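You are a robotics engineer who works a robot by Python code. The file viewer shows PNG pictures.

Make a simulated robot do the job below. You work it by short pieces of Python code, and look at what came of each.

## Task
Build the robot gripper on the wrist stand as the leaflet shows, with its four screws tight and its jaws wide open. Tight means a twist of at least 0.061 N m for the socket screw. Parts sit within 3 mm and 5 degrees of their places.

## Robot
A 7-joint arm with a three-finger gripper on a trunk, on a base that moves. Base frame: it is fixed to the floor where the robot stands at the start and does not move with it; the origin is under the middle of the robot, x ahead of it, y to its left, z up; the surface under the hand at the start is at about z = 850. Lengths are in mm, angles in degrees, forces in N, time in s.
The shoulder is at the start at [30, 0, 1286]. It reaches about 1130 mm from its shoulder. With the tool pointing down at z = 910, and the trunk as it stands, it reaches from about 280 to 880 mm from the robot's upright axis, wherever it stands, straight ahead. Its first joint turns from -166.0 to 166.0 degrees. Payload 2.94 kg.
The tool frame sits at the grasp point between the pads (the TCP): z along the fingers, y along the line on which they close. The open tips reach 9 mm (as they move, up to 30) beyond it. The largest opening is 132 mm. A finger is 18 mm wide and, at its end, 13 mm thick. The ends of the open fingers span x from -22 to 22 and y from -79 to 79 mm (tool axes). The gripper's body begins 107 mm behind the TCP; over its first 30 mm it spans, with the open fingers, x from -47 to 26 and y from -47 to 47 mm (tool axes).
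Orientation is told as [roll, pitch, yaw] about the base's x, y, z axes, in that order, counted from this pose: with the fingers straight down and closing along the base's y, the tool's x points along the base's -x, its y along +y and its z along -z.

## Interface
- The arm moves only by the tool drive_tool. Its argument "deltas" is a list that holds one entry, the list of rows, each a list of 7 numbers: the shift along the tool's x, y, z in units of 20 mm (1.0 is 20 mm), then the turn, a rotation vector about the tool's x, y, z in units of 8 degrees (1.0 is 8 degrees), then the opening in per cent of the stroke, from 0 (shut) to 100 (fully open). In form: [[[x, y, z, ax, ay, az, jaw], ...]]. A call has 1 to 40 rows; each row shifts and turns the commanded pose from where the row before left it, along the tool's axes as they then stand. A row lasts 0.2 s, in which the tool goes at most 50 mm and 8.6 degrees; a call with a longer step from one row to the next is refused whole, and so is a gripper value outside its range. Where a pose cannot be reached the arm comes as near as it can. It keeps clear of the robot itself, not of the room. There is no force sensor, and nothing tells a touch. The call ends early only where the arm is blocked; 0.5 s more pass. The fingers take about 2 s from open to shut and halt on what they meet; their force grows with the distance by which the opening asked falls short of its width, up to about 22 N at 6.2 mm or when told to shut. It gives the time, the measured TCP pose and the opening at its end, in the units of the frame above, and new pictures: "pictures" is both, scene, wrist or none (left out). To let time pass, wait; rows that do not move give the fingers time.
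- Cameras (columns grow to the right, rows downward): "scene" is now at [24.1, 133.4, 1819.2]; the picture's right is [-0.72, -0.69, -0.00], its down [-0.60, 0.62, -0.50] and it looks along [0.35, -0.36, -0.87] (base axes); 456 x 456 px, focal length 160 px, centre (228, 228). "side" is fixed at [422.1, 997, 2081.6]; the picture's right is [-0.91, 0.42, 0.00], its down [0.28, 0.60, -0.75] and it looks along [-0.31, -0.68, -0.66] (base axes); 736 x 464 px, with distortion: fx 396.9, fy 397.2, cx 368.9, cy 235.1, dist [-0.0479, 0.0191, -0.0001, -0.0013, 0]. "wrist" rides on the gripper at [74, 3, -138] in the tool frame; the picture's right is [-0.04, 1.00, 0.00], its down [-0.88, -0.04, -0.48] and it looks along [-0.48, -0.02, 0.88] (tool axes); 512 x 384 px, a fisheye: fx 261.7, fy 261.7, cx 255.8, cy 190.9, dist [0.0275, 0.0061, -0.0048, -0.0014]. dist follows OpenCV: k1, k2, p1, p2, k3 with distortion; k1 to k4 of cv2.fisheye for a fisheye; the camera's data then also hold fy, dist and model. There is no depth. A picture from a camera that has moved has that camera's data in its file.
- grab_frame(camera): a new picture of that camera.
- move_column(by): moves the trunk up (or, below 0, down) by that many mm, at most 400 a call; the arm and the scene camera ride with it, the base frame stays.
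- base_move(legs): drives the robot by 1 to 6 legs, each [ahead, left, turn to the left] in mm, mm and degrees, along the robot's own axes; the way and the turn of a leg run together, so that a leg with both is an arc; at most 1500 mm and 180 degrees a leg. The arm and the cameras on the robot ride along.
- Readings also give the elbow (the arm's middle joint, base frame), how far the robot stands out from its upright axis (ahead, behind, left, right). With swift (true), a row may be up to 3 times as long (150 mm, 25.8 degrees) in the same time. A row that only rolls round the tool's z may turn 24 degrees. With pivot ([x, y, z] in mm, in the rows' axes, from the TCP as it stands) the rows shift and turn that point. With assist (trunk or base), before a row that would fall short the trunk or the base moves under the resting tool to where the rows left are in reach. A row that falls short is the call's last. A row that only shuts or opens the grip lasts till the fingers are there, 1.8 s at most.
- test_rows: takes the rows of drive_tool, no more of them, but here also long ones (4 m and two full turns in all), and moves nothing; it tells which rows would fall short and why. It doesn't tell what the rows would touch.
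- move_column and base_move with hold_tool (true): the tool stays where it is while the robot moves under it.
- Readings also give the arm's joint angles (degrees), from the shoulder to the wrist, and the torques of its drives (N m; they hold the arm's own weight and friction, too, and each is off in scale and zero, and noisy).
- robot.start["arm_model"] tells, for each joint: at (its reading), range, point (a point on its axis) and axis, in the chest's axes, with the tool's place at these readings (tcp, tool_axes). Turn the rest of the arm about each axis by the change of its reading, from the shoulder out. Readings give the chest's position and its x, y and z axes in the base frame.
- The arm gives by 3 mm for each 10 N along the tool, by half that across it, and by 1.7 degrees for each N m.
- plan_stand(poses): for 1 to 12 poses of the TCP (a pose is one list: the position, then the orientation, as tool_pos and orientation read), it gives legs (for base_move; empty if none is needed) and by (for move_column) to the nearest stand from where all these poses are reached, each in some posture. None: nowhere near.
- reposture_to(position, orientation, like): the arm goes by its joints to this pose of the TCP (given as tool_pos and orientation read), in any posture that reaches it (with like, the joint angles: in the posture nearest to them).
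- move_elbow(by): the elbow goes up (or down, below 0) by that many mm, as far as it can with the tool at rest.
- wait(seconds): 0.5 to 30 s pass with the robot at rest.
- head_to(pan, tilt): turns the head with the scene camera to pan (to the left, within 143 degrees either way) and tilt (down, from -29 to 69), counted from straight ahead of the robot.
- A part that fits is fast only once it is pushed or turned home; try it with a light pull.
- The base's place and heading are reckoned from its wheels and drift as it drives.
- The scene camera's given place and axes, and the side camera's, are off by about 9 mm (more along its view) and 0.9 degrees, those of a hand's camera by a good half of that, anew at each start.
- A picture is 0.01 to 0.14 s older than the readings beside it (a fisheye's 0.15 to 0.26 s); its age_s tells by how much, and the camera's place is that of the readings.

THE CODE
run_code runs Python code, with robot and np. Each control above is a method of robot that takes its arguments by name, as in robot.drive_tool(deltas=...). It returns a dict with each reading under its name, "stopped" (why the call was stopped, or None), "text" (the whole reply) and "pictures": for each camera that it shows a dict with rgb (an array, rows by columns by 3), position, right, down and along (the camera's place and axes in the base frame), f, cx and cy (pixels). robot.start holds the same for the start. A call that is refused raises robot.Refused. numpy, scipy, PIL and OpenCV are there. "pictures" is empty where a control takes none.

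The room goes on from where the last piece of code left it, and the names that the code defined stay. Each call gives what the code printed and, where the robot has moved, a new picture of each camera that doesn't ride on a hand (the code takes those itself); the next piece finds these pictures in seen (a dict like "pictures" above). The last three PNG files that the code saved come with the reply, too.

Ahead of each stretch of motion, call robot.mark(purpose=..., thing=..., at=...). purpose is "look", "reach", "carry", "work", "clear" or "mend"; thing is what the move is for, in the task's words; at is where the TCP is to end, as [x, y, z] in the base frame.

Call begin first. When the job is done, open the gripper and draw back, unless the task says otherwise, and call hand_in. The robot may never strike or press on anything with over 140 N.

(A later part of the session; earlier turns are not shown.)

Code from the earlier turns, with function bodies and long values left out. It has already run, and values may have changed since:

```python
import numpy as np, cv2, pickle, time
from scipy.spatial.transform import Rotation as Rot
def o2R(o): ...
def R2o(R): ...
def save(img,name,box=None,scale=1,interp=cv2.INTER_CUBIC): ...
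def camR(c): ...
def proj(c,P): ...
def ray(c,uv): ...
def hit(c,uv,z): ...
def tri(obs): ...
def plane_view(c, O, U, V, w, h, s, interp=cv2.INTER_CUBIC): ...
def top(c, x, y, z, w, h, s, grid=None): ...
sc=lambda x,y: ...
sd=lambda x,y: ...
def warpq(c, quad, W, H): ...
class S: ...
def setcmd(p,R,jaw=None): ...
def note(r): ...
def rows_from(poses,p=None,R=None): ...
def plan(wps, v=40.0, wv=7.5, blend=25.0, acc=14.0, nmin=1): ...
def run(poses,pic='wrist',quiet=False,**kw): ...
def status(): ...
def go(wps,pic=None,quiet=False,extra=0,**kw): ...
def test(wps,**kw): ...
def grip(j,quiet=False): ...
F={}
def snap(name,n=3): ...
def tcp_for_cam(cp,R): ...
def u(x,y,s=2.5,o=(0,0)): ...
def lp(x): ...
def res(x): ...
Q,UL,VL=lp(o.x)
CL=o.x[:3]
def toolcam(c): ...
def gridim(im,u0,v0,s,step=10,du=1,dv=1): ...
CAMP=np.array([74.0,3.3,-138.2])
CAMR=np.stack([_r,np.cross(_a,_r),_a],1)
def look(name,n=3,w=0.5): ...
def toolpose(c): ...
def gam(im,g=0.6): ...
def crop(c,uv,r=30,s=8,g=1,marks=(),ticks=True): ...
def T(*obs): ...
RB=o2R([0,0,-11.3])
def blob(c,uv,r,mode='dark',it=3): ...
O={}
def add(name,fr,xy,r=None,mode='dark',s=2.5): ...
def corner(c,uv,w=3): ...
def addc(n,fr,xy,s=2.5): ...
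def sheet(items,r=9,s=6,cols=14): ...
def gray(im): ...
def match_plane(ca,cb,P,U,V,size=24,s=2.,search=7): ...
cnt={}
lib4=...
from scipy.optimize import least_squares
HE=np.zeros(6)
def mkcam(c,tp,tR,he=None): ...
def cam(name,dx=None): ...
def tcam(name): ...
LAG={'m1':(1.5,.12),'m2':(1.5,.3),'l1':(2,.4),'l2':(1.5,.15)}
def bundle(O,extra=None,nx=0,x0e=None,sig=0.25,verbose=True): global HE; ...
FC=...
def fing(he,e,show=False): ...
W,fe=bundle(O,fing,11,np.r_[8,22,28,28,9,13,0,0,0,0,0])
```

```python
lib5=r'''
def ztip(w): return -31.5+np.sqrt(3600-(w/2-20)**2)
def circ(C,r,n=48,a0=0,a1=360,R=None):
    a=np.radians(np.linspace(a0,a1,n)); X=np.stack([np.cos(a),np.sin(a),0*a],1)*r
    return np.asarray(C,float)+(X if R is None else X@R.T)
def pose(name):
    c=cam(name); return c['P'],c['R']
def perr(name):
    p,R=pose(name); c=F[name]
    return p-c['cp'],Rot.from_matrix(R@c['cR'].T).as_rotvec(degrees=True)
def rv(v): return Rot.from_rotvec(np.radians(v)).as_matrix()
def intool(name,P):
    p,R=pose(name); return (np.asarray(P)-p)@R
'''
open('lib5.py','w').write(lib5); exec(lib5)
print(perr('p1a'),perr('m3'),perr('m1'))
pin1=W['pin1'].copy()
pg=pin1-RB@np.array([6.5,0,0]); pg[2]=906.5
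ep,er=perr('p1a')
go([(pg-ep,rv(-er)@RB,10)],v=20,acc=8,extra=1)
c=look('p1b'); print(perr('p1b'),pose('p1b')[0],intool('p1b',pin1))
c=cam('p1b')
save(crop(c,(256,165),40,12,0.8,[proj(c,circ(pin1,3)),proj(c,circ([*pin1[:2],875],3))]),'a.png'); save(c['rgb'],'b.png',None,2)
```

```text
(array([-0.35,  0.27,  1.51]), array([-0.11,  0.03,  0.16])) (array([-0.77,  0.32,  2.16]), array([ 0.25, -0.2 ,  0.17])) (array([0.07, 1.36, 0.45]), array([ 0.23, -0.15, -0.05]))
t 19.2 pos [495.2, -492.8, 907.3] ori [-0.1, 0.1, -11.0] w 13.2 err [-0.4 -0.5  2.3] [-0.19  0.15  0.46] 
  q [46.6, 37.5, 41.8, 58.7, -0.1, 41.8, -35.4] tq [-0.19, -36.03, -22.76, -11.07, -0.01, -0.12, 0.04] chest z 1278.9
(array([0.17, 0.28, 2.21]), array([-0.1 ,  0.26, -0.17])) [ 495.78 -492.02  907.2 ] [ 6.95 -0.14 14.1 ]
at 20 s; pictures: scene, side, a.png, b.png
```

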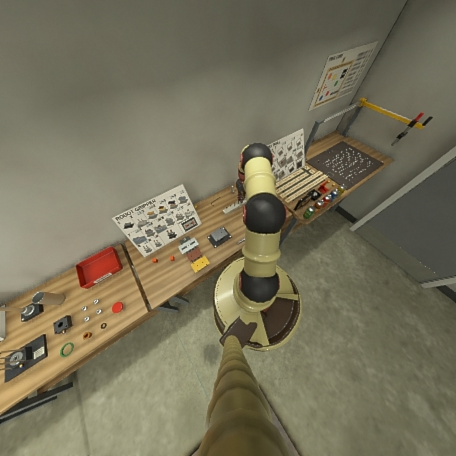

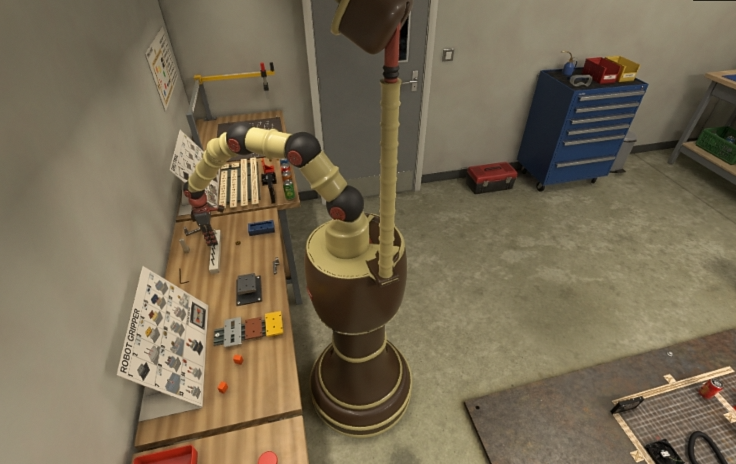

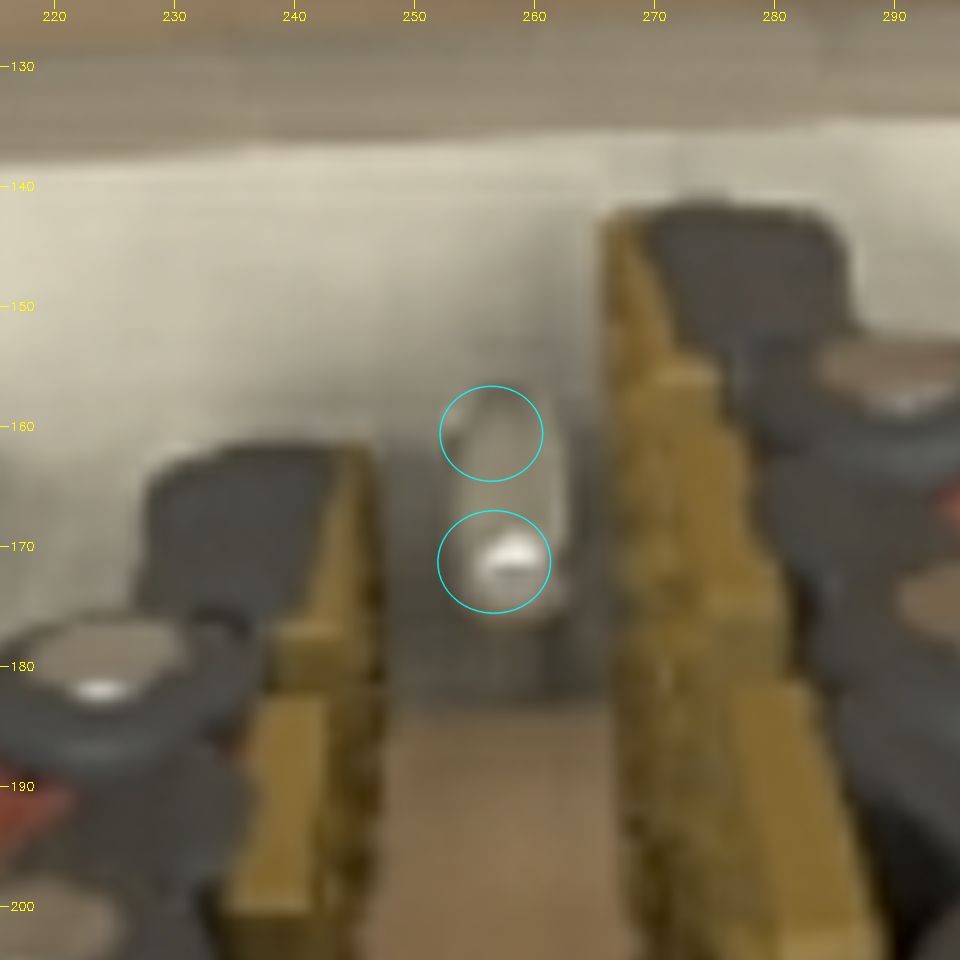

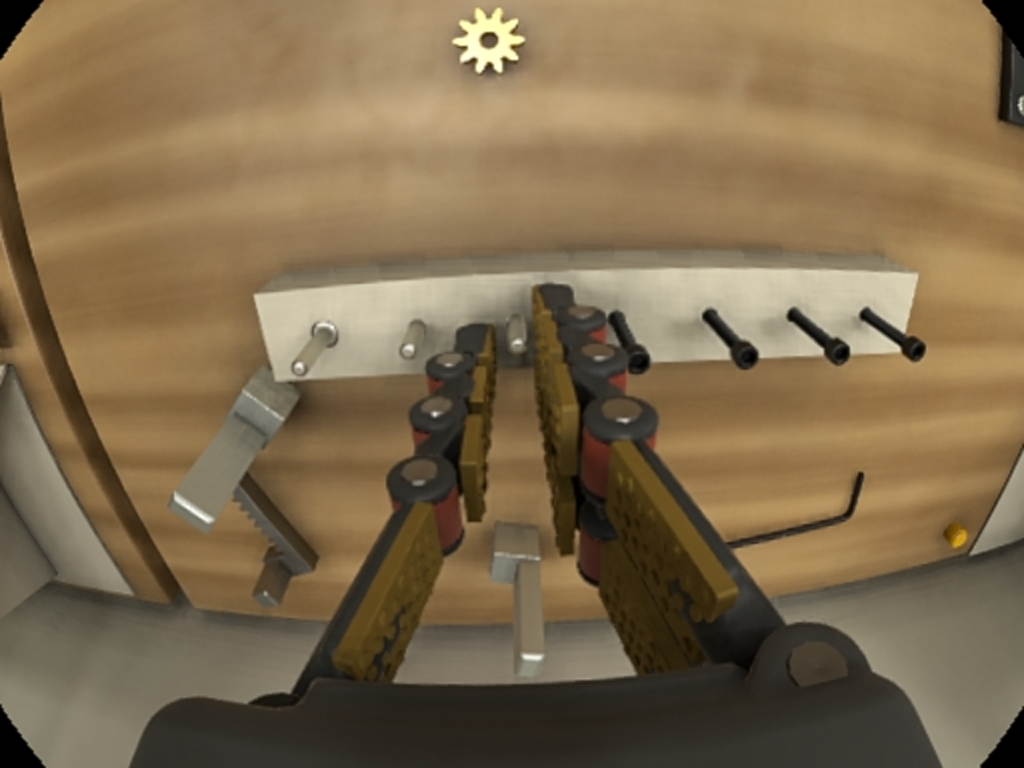

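```python
c=tcam('p1b'); print(hit(c,(257.9,171.8),14.1))
p=S.p+S.R@np.array([0,0.55,0])
run([(p,S.R,10),(p,S.R,0)],pic=None)
c=look('p1c'); print(perr('p1c'),pose('p1c')[0],intool('p1c',pin1),S.w)
c=cam('p1c')
save(crop(c,(256,165),40,12,0.8,[proj(c,circ(pin1,3)),proj(c,circ([*pin1[:2],875],3))]),'a.png')
```

```text
[ 6.6   0.62 14.1 ]
t 20.5 pos [495.8, -490.9, 906.9] ori [0.0, 0.3, -11.6] w 6.0 err [0.1 0.9 1.9] [-0.05  0.32 -0.14] 
  q [46.5, 37.6, 41.6, 58.6, -0.2, 42.1, -34.9] tq [0.49, -36.51, -23.04, -12.03, 0.05, 0.15, -0.01] chest z 1278.9
(array([0.32, 0.85, 2.59]), array([-0.06,  0.21, -0.16])) [ 496.04 -490.91  907.58] [ 6.99 -1.29 14.47] 6.0
at 21 s; pictures: scene, side, a.png
```

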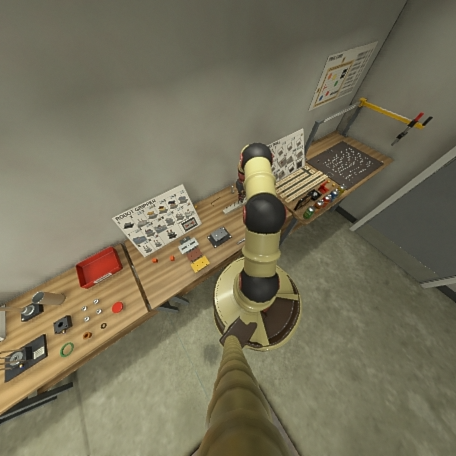

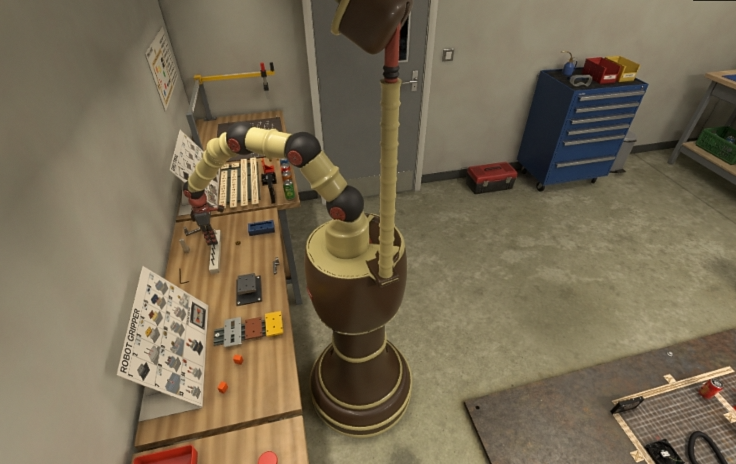

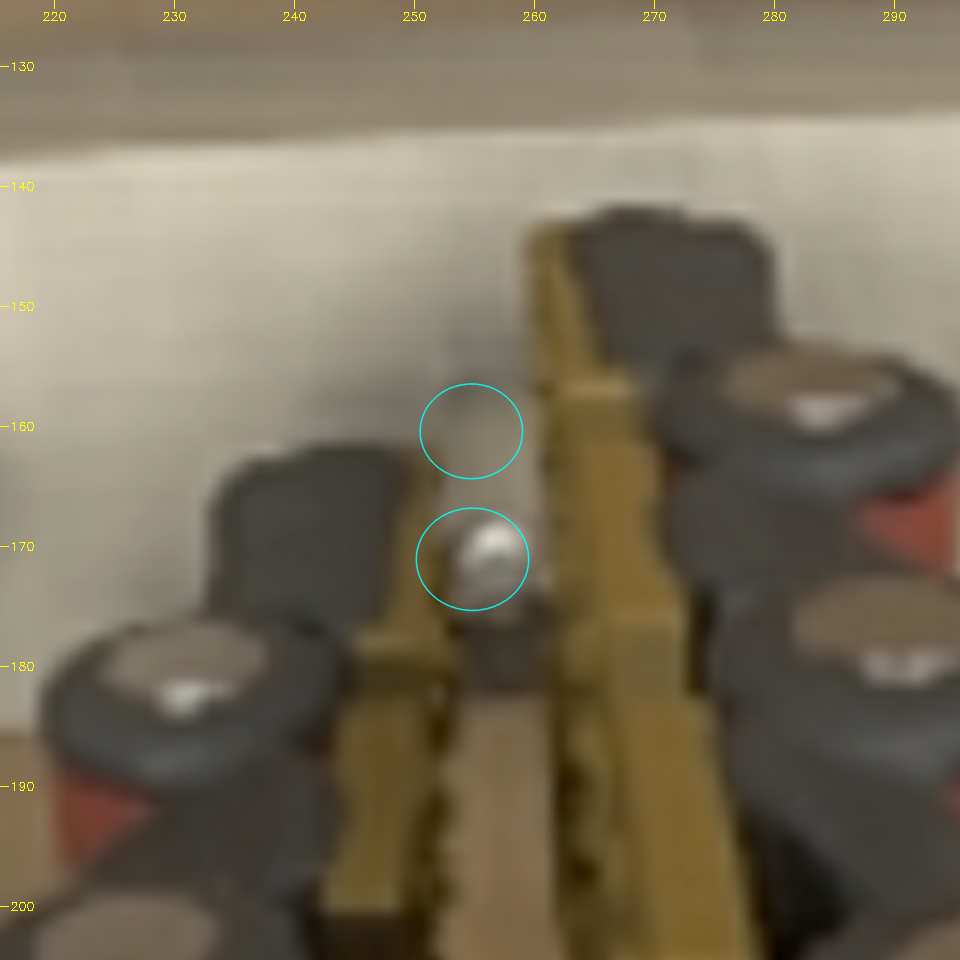

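```python
RB=o2R([0,0,-11.4])
held=np.array([7.0,0,44.5])
tg=W['dR']+[0,0,16]; pg=tg-RB@held
robot.mark(purpose='carry',thing='dowel pin',at=list(pg-[0,0,28]))
ep,er=perr('m3')
p=S.p.copy()
go([(p+[0,0,22],None),(p+[-15,10,65],None),(pg-ep+[0,-40,8],rv(-er)@RB),(pg-ep,None)],v=36,acc=9,blend=14,extra=1)
c=look('p1d'); print(perr('p1d'),pose('p1d')[0],intool('p1d',W['dR']),S.w)
c=cam('p1d')
save(crop(c,(256,160),40,12,0.8,[proj(c,circ(W['dR'],3)),proj(tcam('p1d'),circ(held,3)),proj(tcam('p1d'),circ([7,0,14.3],3))]),'a.png'); save(c['rgb'],'b.png',None,2)
```

```text
t 24.3 pos [413.0, -186.3, 961.3] ori [-0.3, 0.2, -11.6] w 6.0 err [-1.6  1.4  1.2] [ 0.    0.06 -0.03] 
  q [25.8, 0.9, 56.3, 98.3, -0.8, 24.4, -13.5] tq [0.58, -20.11, -19.7, -8.56, 0.06, -0.01, -0.08] chest z 1278.9
(array([-1.05,  1.68,  0.75]), array([0.01, 0.09, 0.  ])) [ 413.52 -185.98  960.86] [ 6.22 -0.99 59.12] 6.0
at 25 s; pictures: scene, side, a.png, b.png
```

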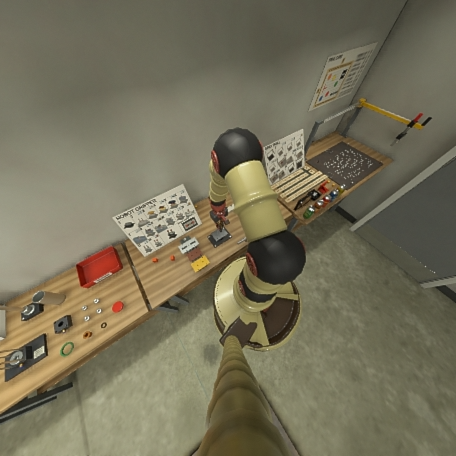

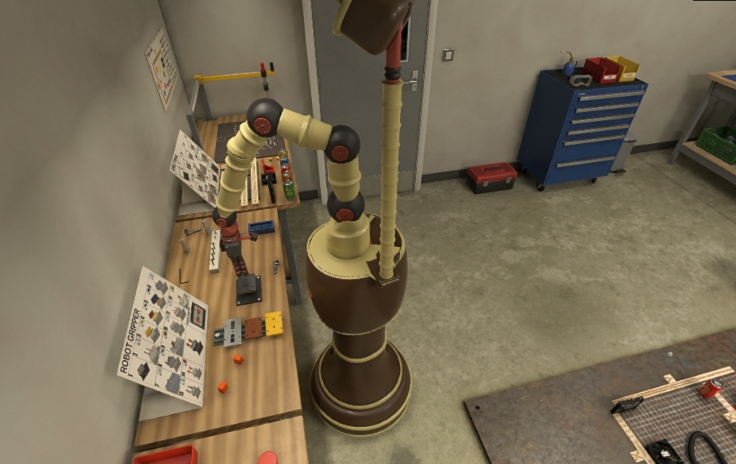

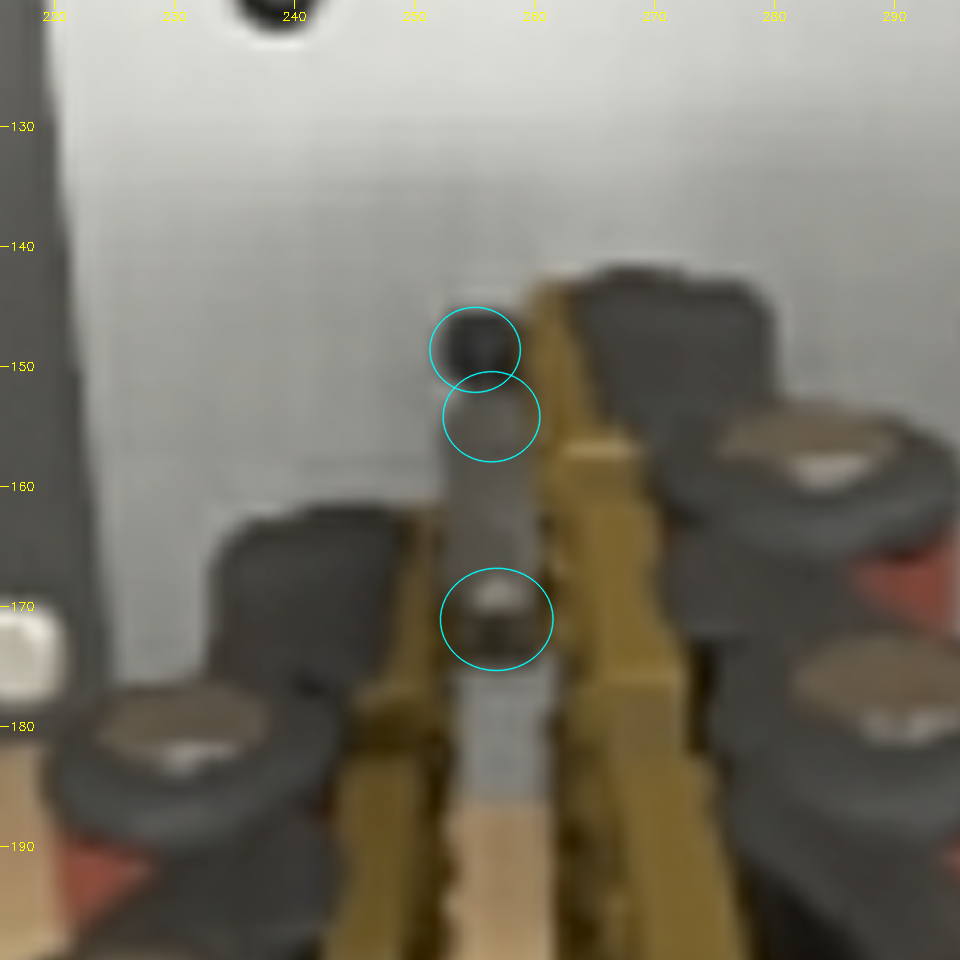

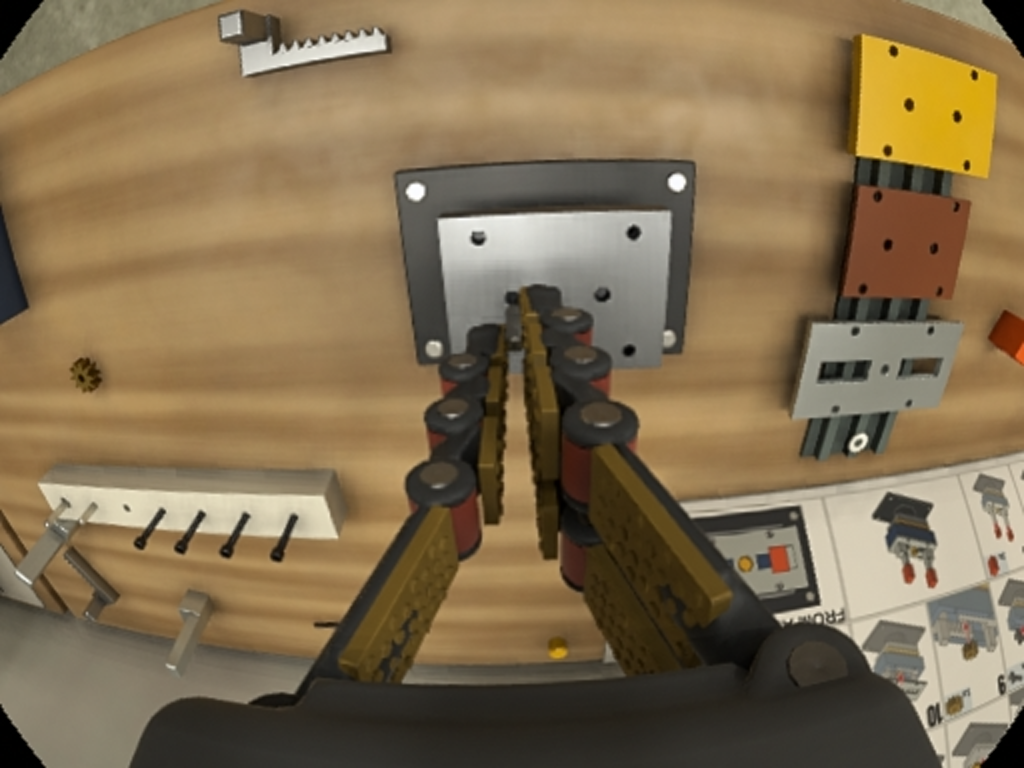

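```python
lib6=r'''
from scipy.ndimage import map_coordinates
def lin_img(c):
    if '_f' not in c or c.get('_fid')!=id(c['rgb']):
        c['_f']=cv2.GaussianBlur(c['rgb'].astype(np.float32),(0,0),0.6); c['_fid']=id(c['rgb'])
    return c['_f']
def edges(c,uv,nrm,search=2.0,pol=0):
    # strongest edge along each normal; pol=+1: brighter along the normal, -1 darker, 0 any (colour)
    im=lin_img(c); t=np.arange(-search-.5,search+.51,0.25)
    q=uv[:,None,:]+t[None,:,None]*nrm[:,None,:]
    v=np.stack([map_coordinates(im[...,k],[q[...,1],q[...,0]],order=1,mode='nearest') for k in range(3)],-1)
    g=v[:,4:]-v[:,:-4]; tt=t[2:-2]
    g=np.linalg.norm(g,axis=-1)/1.73 if pol==0 else pol*g.mean(-1)
    i=np.argmax(g*np.exp(-(tt/search)**2*0.35),1); ok=(i>0)&(i<len(tt)-1); ar=np.arange(len(i)); mx=g[ar,i]
    w=np.clip(g-0.6*mx[:,None],0,None)*(np.abs(tt[None]-tt[i][:,None])<=1.01)
    d=(w*tt).sum(1)/(w.sum(1)+1e-9)
    return d,np.where(ok,mx,0)
def normals(uv):
    tg=np.gradient(uv,axis=0); tg/=np.linalg.norm(tg,axis=1)[:,None]+1e-12
    return np.stack([tg[:,1],-tg[:,0]],1)
def ringfit(c,C,r,pol=1,search=1.8,mask=None,it=4,minG=5):
    # image position of the centre of a level circle; pol=+1: outside brighter
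    ring=proj(c,circ(C,r,41)[:-1]); c0=proj(c,C); sh=np.zeros(2); sc_=0.
    for _ in range(it):
        uv=c0+sh+(ring-c0)*(1+sc_); n=normals(np.vstack([uv[-1:],uv,uv[:1]]))[1:-1]
        n*=np.sign(((uv-c0-sh)*n).sum(1))[:,None]
        d,g=edges(c,uv,n,search,pol); ok=g>minG
        if mask is not None: ok&=mask(uv)
        if ok.sum()<12: return None,0,0
        A=np.c_[n,((ring-c0)*n).sum(1)][ok]; w=np.sqrt(np.minimum(g[ok]/np.median(g[ok]),1)); x=np.zeros(3)
        for k in range(4):
            e=d[ok]-A@x; ww=w/np.sqrt(1+(e/(0.3 if k else 9))**2)
            x=np.linalg.lstsq(np.vstack([A*ww[:,None],[0,0,2.]]),np.r_[d[ok]*ww,-2*sc_],rcond=None)[0]
        sh+=x[:2]; sc_+=x[2]
    return c0+sh,r*(1+sc_),float(np.sqrt(np.mean((d[ok]-A@x)**2)))
def locate(name,ob,W,sig=0.15,sp=0.35,sr=0.05,verbose=True):
    ns=list(ob); P=np.array([W[n] for n in ns]); uv=np.array([ob[n] for n in ns])
    def fun(dx):
        e=(proj(cam(name,dx),P)-uv).ravel()/sig
        return np.r_[dx[:3]/sp,dx[3:]/sr,np.sign(e)*np.sqrt(8*(np.sqrt(1+e*e/4)-1))]
    o=least_squares(fun,np.zeros(6),diff_step=None,x_scale=[1,1,1,.1,.1,.1]); F[name]['dx']=o.x
    if verbose: print(name,'dx',o.x,'res',dict(zip(ns,np.round(np.linalg.norm(proj(cam(name),P)-uv,axis=1),2).tolist())))
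    return o.x
FE={}
def find(name,ns,W,show=None,rec=True):
    c=cam(name); lin_img(c); ob={}; info={}
    for n in ns:
        r,pol=FE[n]; q=proj(c,W[n])
        if not(6<q[0]<506 and 6<q[1]<378): continue
        uv,rr,e=ringfit(c,W[n],r,pol)
        if uv is not None and e<0.45 and abs(rr/r-1)<0.25: ob[n]=uv; info[n]=(round(rr,2),round(e,2))
    if show: save(sheet([(n,c,ob[n]) for n in ob]),show)
    if rec:
        for n in ob: O.setdefault(n,{})[name]=ob[n]
    return ob,info
'''
open('lib6.py','w').write(lib6); exec(lib6)
for n in('s1','s2','s3','s4'): FE[n]=(2.7,1)
for n in('dL','dR'): FE[n]=(3.2,1)
for n in('b1','b2','b3','b4'): FE[n]=(4.1,-1)
for n in('br1','br2','y1','y2'): FE[n]=(3.2,1)
for n in('br3','br4','y3','cv1','cv2','cv3','cv4'): FE[n]=(2.6,1)
FE['cv0']=(3.1,1); FE['wash']=(6.3,-1)
for f in('m1','m2','m3'):
    ob,info=find(f,[n for n in FE if n in W and f in O[n]],W); print(f,info)
ob,info=find('p1d',[n for n in FE if n in W and n not in('dR','s3')],W,'a.png'); print(info)
for f in('p1b','p1c'):
    add('gear',f,proj(cam(f),W['gear']),4.5,'dark',0)
    for n in('k1','k2'): addc(n,f,proj(cam(f),W[n]),0)
    add('cap',f,proj(cam(f),W['cap']),8,'col',0)
for n in('k1','k2','k3'): addc(n,'p1d',proj(cam('p1d'),W[n]),0)
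add('cap','p1d',proj(cam('p1d'),W['cap']),7,'col',0)
W,fe=bundle(O,fing,11,fe)
print({n:W[n] for n in('dR','dL','s1','s2','s3','s4','pin1','pin2')})
print(pose('p1d')[0],intool('p1d',W['dR']),intool('p1c',W['pin1']))
```

```text
m1 {'s1': (np.float64(3.09), 0.15), 's2': (np.float64(2.65), 0.12), 's3': (np.float64(2.52), 0.11), 's4': (np.float64(2.27), 0.19), 'dL': (np.float64(3.2), 0.13), 'dR': (np.float64(3.68), 0.14), 'b1': (np.float64(4.08), 0.1), 'b2': (np.float64(4.12), 0.06), 'b3': (np.float64(4.14), 0.06), 'br1': (np.float64(3.04), 0.08), 'br2': (np.float64(3.11), 0.08), 'y2': (np.float64(2.93), 0.1), 'br3': (np.float64(2.79), 0.1), 'br4': (np.float64(2.54), 0.07), 'y3': (np.float64(2.59), 0.09), 'cv1': (np.float64(2.53), 0.09), 'cv2': (np.float64(2.51), 0.1), 'cv3': (np.float64(2.48), 0.17), 'cv4': (np.float64(2.57), 0.12), 'cv0': (np.float64(2.87), 0.06), 'wash': (np.float64(7.32), 0.14)}
m2 {'s1': (np.float64(2.39), 0.11), 's2': (np.float64(2.53), 0.07), 's3': (np.float64(2.34), 0.11), 's4': (np.float64(2.47), 0.1), 'dL': (np.float64(2.89), 0.12), 'dR': (np.float64(2.79), 0.14), 'b2': (np.float64(4.12), 0.11), 'b4': (np.float64(4.12), 0.19), 'br1': (np.float64(3.34), 0.14), 'br2': (np.float64(3.34), 0.06), 'br3': (np.float64(2.75), 0.07), 'br4': (np.float64(2.88), 0.07), 'cv1': (np.float64(2.62), 0.07), 'cv2': (np.float64(2.56), 0.07), 'cv3': (np.float64(2.43), 0.12), 'cv4': (np.float64(2.44), 0.15), 'cv0': (np.float64(3.09), 0.07), 'wash': (np.float64(7.14), 0.1)}
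m3 {'s1': (np.float64(3.01), 0.14), 's2': (np.float64(2.9), 0.08), 's3': (np.float64(2.98), 0.24), 's4': (np.float64(2.84), 0.13), 'dL': (np.float64(3.4), 0.18), 'dR': (np.float64(3.62), 0.22), 'b1': (np.float64(4.12), 0.1), 'b2': (np.float64(4.13), 0.1), 'b3': (np.float64(4.14), 0.08), 'b4': (np.float64(4.08), 0.12), 'br1': (np.float64(3.1), 0.07), 'br2': (np.float64(3.18), 0.12), 'y2': (np.float64(3.09), 0.08), 'br3': (np.float64(2.8), 0.08), 'br4': (np.float64(2.86), 0.08), 'y3': (np.float64(2.78), 0.08), 'cv1': (np.float64(2.59), 0.09), 'cv2': (np.float64(2.5), 0.14), 'cv3': (np.float64(2.52), 0.09), 'cv4': (np.float64(2.44), 0.1), 'cv0': (np.float64(2.95), 0.09), 'wash': (np.float64(7.22), 0.11)}
{'s1': (np.float64(2.8), 0.18), 's2': (np.float64(2.65), 0.11), 's4': (np.float64(2.52), 0.09), 'dL': (np.float64(3.17), 0.1), 'b1': (np.float64(4.1), 0.16), 'b2': (np.float64(4.14), 0.11), 'b3': (np.float64(4.45), 0.17), 'b4': (np.float64(4.47), 0.42), 'br1': (np.float64(2.98), 0.08), 'br2': (np.float64(3.08), 0.11), 'y2': (np.float64(3.05), 0.1), 'br3': (np.float64(2.64), 0.07), 'br4': (np.float64(2.8), 0.07), 'y3': (np.float64(2.71), 0.08), 'cv1': (np.float64(2.56), 0.12), 'cv2': (np.float64(2.53), 0.1), 'cv3': (np.float64(2.49), 0.17), 'cv4': (np.float64(2.56), 0.08), 'cv0': (np.float64(2.87), 0.09), 'wash': (np.float64(7.3), 0.13)}
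HE [ 2.82 -1.96  0.43 -0.49 -0.56  0.25] sd [0.31 0.21 1.52 0.07 0.08 0.05] extra [ 7.13 25.53 27.38 26.09  8.88 13.05  0.55  0.06  0.11  0.35 -0.26]
l1 72 [ 0.03 -0.02  0.37 -0.01  0.12 -0.11] rms 0.09 [('L-39_0', np.float64(0.9))]
l2 80 [-1.52 -0.33  0.67 -0.05 -0.03 -0.1 ] rms 0.04 []
m1 62 [-0.2   0.32 -0.43  0.05  0.03  0.02] rms 0.09 []
m2 45 [ 1.68  2.49  1.71 -0.14 -0.66  0.07] rms 0.05 []
m3 57 [ 0.16  0.21 -0.11 -0.01 -0.02  0.06] rms 0.08 []
p1a 10 [-0.29  0.33  0.11  0.04  0.   -0.04] rms 0.13 []
p1b 4 [ 0.06 -0.23 -0.27 -0.01  0.    0.02] rms 0.07 []
p1c 4 [ 0.06 -0.17  0.09 -0.02  0.02 -0.  ] rms 0.08 []
p1d 24 [-0.12 -0.39 -0.02  0.02  0.01 -0.05] rms 0.06 []
start 10 [ 0.13  0.13  0.09 -0.01 -0.02  0.03] rms 0.14 []
{'dR': array([ 407.05, -185.84,  901.29]), 'dL': array([ 414.13, -150.44,  901.63]), 's1': array([ 379.96, -192.39,  901.45]), 's2': array([ 391.79, -133.69,  901.56]), 's3': array([ 429.39, -202.48,  901.6 ]), 's4': array([ 441.23, -143.65,  901.85]), 'pin1': array([ 488.85, -490.3 ,  893.15]), 'pin2': array([ 481.81, -524.83,  892.9 ])}
[ 413.4  -186.37  960.83] [ 6.06 -0.48 59.57] [ 7.21 -0.7  14.55]
at 25 s; pictures: a.png
```

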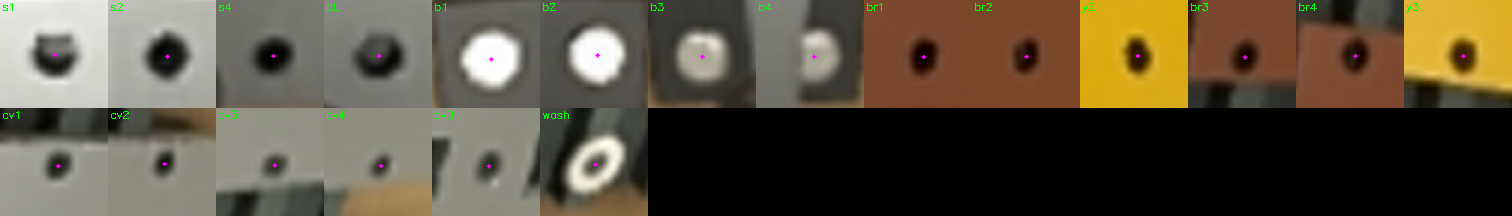

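```python
lib7=r'''
def aim(name,p,R=None):
    # command that should bring the true tool to (p,R), given the error seen in frame name
    ep,er=perr(name)
    return np.asarray(p,float)-ep,(S.R if R is None else rv(-er)@R)
def fix(name,ns,show=None,verbose=False):
    ob,info=find(name,ns,W,show); locate(name,ob,W,verbose=verbose); ob,info=find(name,ns,W,show); locate(name,ob,W,verbose=verbose)
    e=[np.linalg.norm(proj(cam(name),W[n])-ob[n]) for n in ob]
    print(name,'fix n',len(ob),'max res %.2f'%max(e),'dx',F[name]['dx'],'pose',pose(name)[0],R2o(pose(name)[1]),'err',*perr(name))
'''
open('lib7.py','w').write(lib7); exec(lib7)
FE['wash']=(7.2,-1)
ZS=901.6
# regular model of the stand
SC=np.mean([W[n] for n in('s1','s2','s3','s4')],0); ang=np.degrees(np.arctan2(*( (W['s2']+W['s4']-W['s1']-W['s3'])[:2]))); print(SC,ang)
SY=-ang; SR=Rot.from_euler('z',SY,degrees=True).as_matrix()
def sp_(x,y,z=0): return np.array([SC[0],SC[1],ZS])+SR@np.array([x,y,z],float)
def insp(P): return (np.asarray(P)-[SC[0],SC[1],ZS])@SR
for n in('s1','s2','s3','s4','dL','dR','b1','b2','b3','b4'): print(n,insp(W[n]))
Rpick=pose('p1c')[1]; print(R2o(Rpick))
held=np.array([7.0,0,14.5])+Rpick.T@[0,0,-28.5]; print(held)
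Rw=Rpick
tgt=sp_(0,-18,3.0)-Rw@held
go([aim('p1d',tgt,Rw)],v=8,acc=4,extra=1)
look('p1e'); NS=['s1','s2','s4','dL','b1','b2','b3','br1','br2','br3','br4','y2','y3','cv1','cv2','cv0']
fix('p1e',NS); p,R=pose('p1e'); print('tip',insp(p+R@held))
c=cam('p1e')
save(crop(c,(256,160),25,18,0.8,[proj(c,circ(sp_(0,-18),3.2)),proj(tcam('p1e'),circ([7,0,14.5],3))]),'a.png')
```

```text
[ 410.59 -168.05  901.62] 11.38591549572086
s1 [-25.23 -29.9   -0.15]
s2 [-25.22  29.97  -0.04]
s3 [ 25.23 -30.04   0.  ]
s4 [25.22 29.97  0.25]
dL [-0.01 17.97  0.03]
dR [  0.04 -18.14  -0.31]
b1 [-39.79 -59.95 -42.2 ]
b2 [-39.89  59.95 -42.29]
b3 [ 40.16 -60.11 -43.2 ]
b4 [ 39.87  59.86 -42.33]
[ -0.     0.2  -11.63]
[ 6.9  0.  43. ]
t 26.0 pos [413.6, -185.9, 948.8] ori [0.1, 0.1, -11.4] w 6.0 err [-1.5  2.5  2. ] [ 0.12 -0.02  0.17] 
  q [26.2, 2.3, 57.0, 97.5, 0.3, 23.1, -14.9] tq [-0.49, -19.86, -18.84, -7.57, -0.15, 0.04, 0.02] chest z 1278.9
p1e fix n 16 max res 0.19 dx [-0.14 -0.38  0.34  0.04  0.   -0.07] pose [ 413.66 -186.87  948.63] [  0.14   0.1  -11.56] err [-1.45  1.53  1.79] [ 0.15 -0.03  0.02]
tip [ -0.25 -17.72   4.05]
at 26 s; pictures: scene, side, a.png
```

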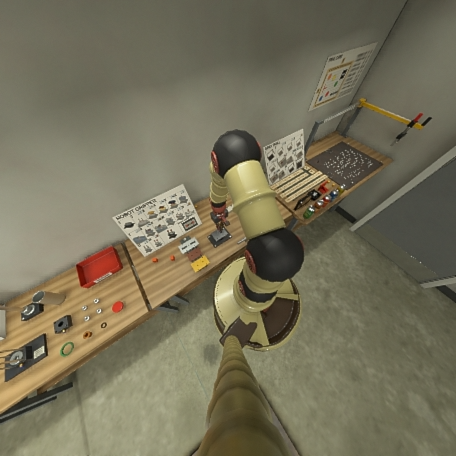

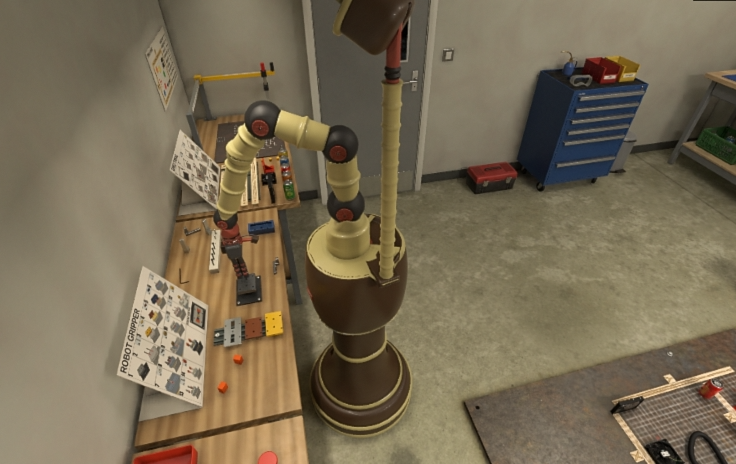

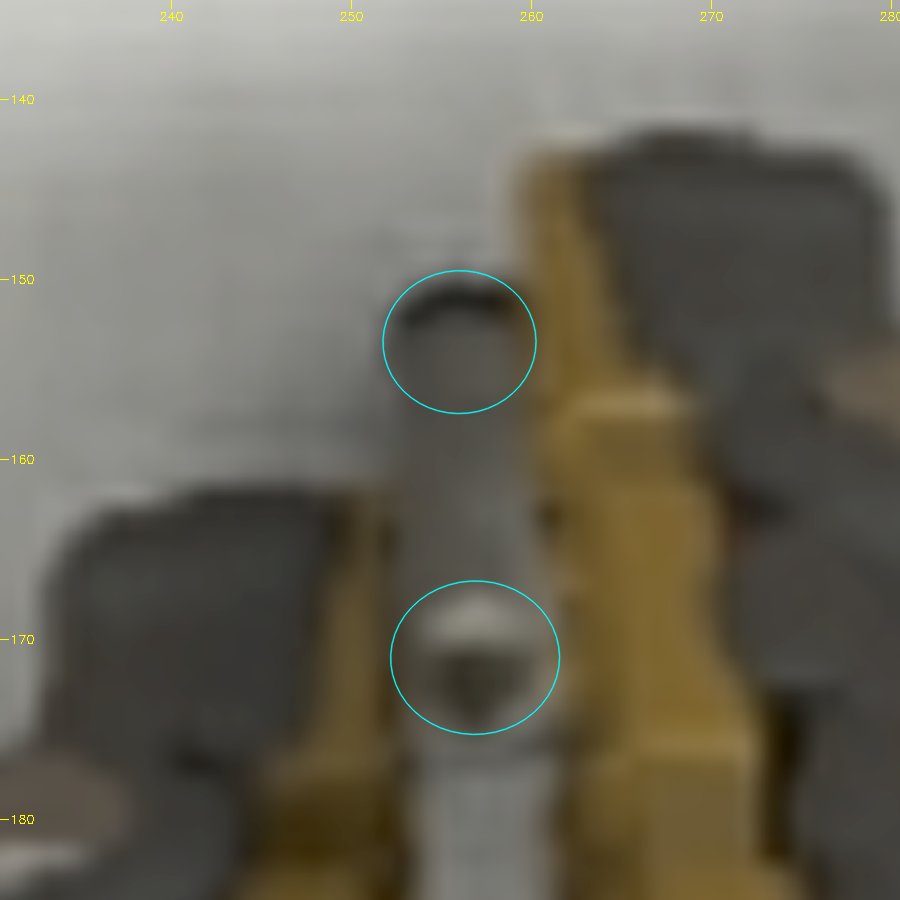

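```python
tgt=sp_(0,-18,-9.0)-Rw@held
a=aim('p1e',tgt,Rw); a0=aim('p1e',sp_(0,-18,1.5)-Rw@held,Rw)
go([a0,a],v=3,acc=2,blend=0,extra=1)
look('p1f'); fix('p1f',NS); p,R=pose('p1f'); print('tip',insp(p+R@held))
c=cam('p1f')
save(crop(c,(256,160),25,18,0.8,[proj(c,circ(sp_(0,-18),3.2)),proj(tcam('p1f'),circ([7,0,14.5],3))]),'a.png')
```

```text
t 28.2 pos [415.5, -187.2, 936.7] ori [-0.2, 0.3, -11.5] w 6.0 err [0.1 1.4 2.9] [-0.02  0.11  0.14] 
  q [26.1, 3.9, 57.6, 96.5, -0.5, 22.1, -14.0] tq [0.5, -20.41, -17.94, -6.43, -0.16, 0.26, -0.12] chest z 1278.9
p1f fix n 16 max res 0.21 dx [-0.46 -0.27 -0.4   0.01  0.03 -0.07] pose [ 414.29 -187.2   935.78] [ -0.14   0.3  -11.64] err [-1.1   1.44  1.99] [ 0.05  0.1  -0.  ]
tip [  0.28 -18.11  -8.79]
at 29 s; pictures: scene, side, a.png
```

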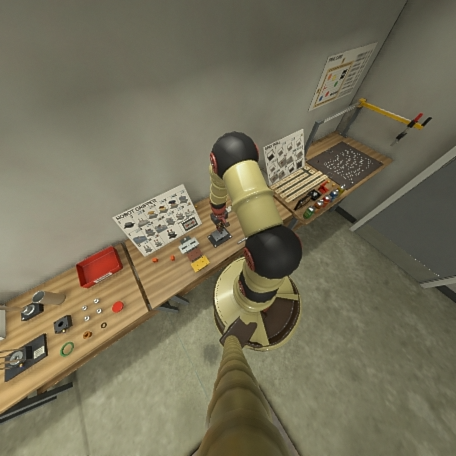

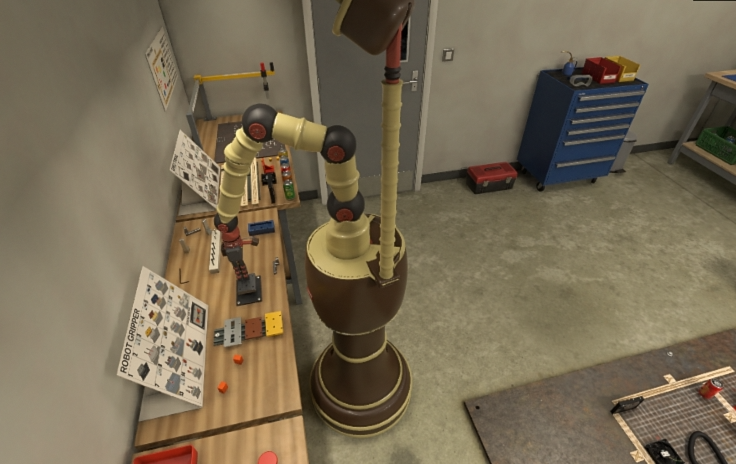

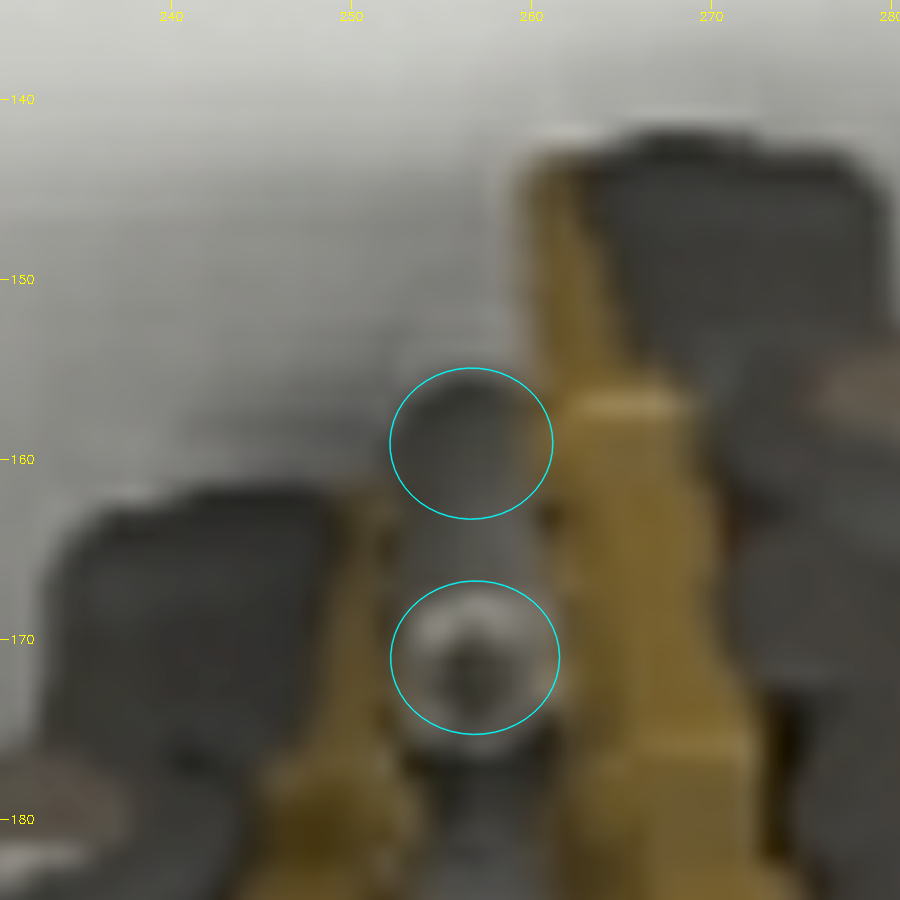

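```python
go([(S.p+[0,0,-5.5],None)],v=3,acc=2,extra=1)
look('p1g'); fix('p1g',NS); p,R=pose('p1g'); print('tip',insp(p+R@held))
c=cam('p1g')
save(crop(c,(256,160),25,18,0.8,[proj(c,circ(sp_(0,-18),3.2)),proj(tcam('p1g'),circ([7,0,14.5],3))]),'a.png')
```

```text
t 29.5 pos [415.6, -187.2, 936.2] ori [-0.2, 0.3, -11.7] w 6.0 err [0.2 1.4 7.9] [-0.02  0.11 -0.06] 
  q [26.0, 4.2, 57.5, 96.2, -0.7, 22.3, -13.6] tq [0.21, -16.73, -15.4, -6.1, -0.21, -0.42, 0.08] chest z 1278.9
p1g fix n 16 max res 0.25 dx [-0.7  -0.18 -0.83 -0.02  0.05  0.04] pose [ 414.47 -187.24  935.41] [ -0.19   0.46 -11.66] err [-0.93  1.41  7.12] [ 0.02  0.27 -0.01]
tip [  0.34 -18.16  -9.13]
at 30 s; pictures: scene, side, a.png
```

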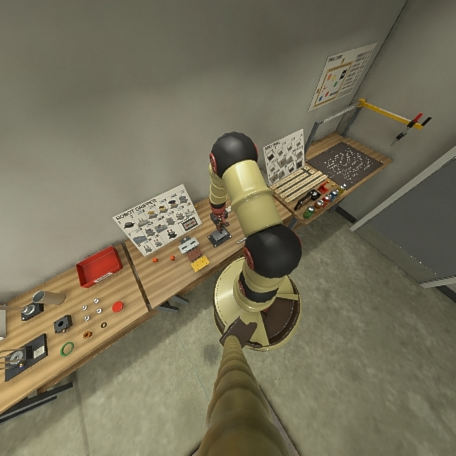

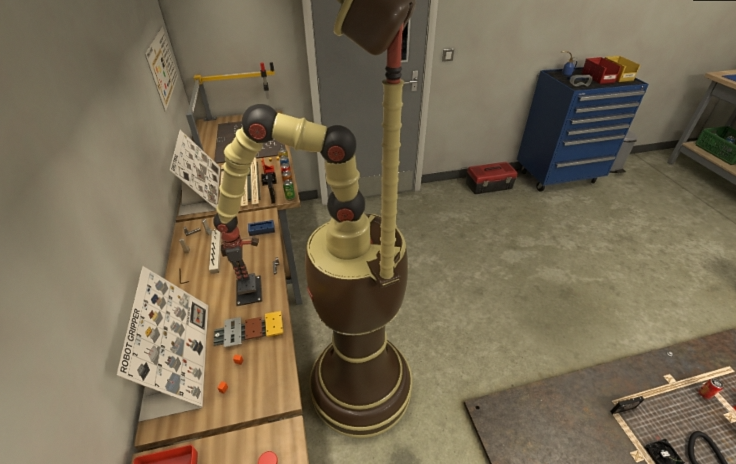

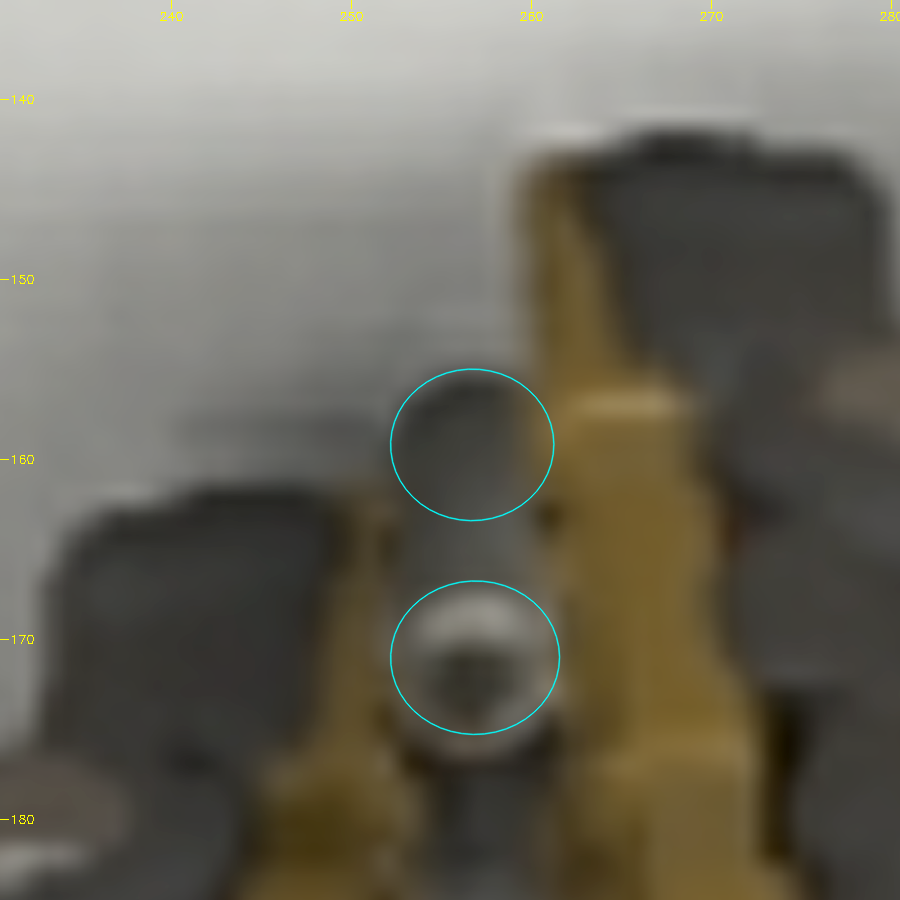

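```python
Lp=np.array([W[n] for n in W if n[0]=='L']); Lab=np.array([[float(a) for a in n[1:].split('_')] for n in W if n[0]=='L'])
co=np.linalg.lstsq(np.c_[np.ones(len(Lab)),Lab],Lp,rcond=None)[0]; CL2,UL2,VL2=co; print(co, np.abs(np.c_[np.ones(len(Lab)),Lab]@co-Lp).max())
def panel(fr,col,row,s=12,w=68,h=88):
    im=plane_view(cam(fr),CL2+(col-2.5)*67.3*UL2+(77-87*row)*VL2,UL2,-VL2,w,h,s,cv2.INTER_LANCZOS4).astype(np.float32)
    im=im+0.8*(im-cv2.GaussianBlur(im,(0,0),s*0.8))
    return np.clip(im,0,255).astype(np.uint8)
save(np.hstack([panel('l2',1,0),panel('l2',2,0)]),'a.png')
save(np.hstack([panel('l1',3,0),panel('l1',4,0)]),'b.png')
```

```text
[[685.62  35.58 984.96]
 [ -0.19  -0.98   0.01]
 [  0.49  -0.1    0.87]] 1.4289302642006305
at 30 s; pictures: a.png, b.png
```

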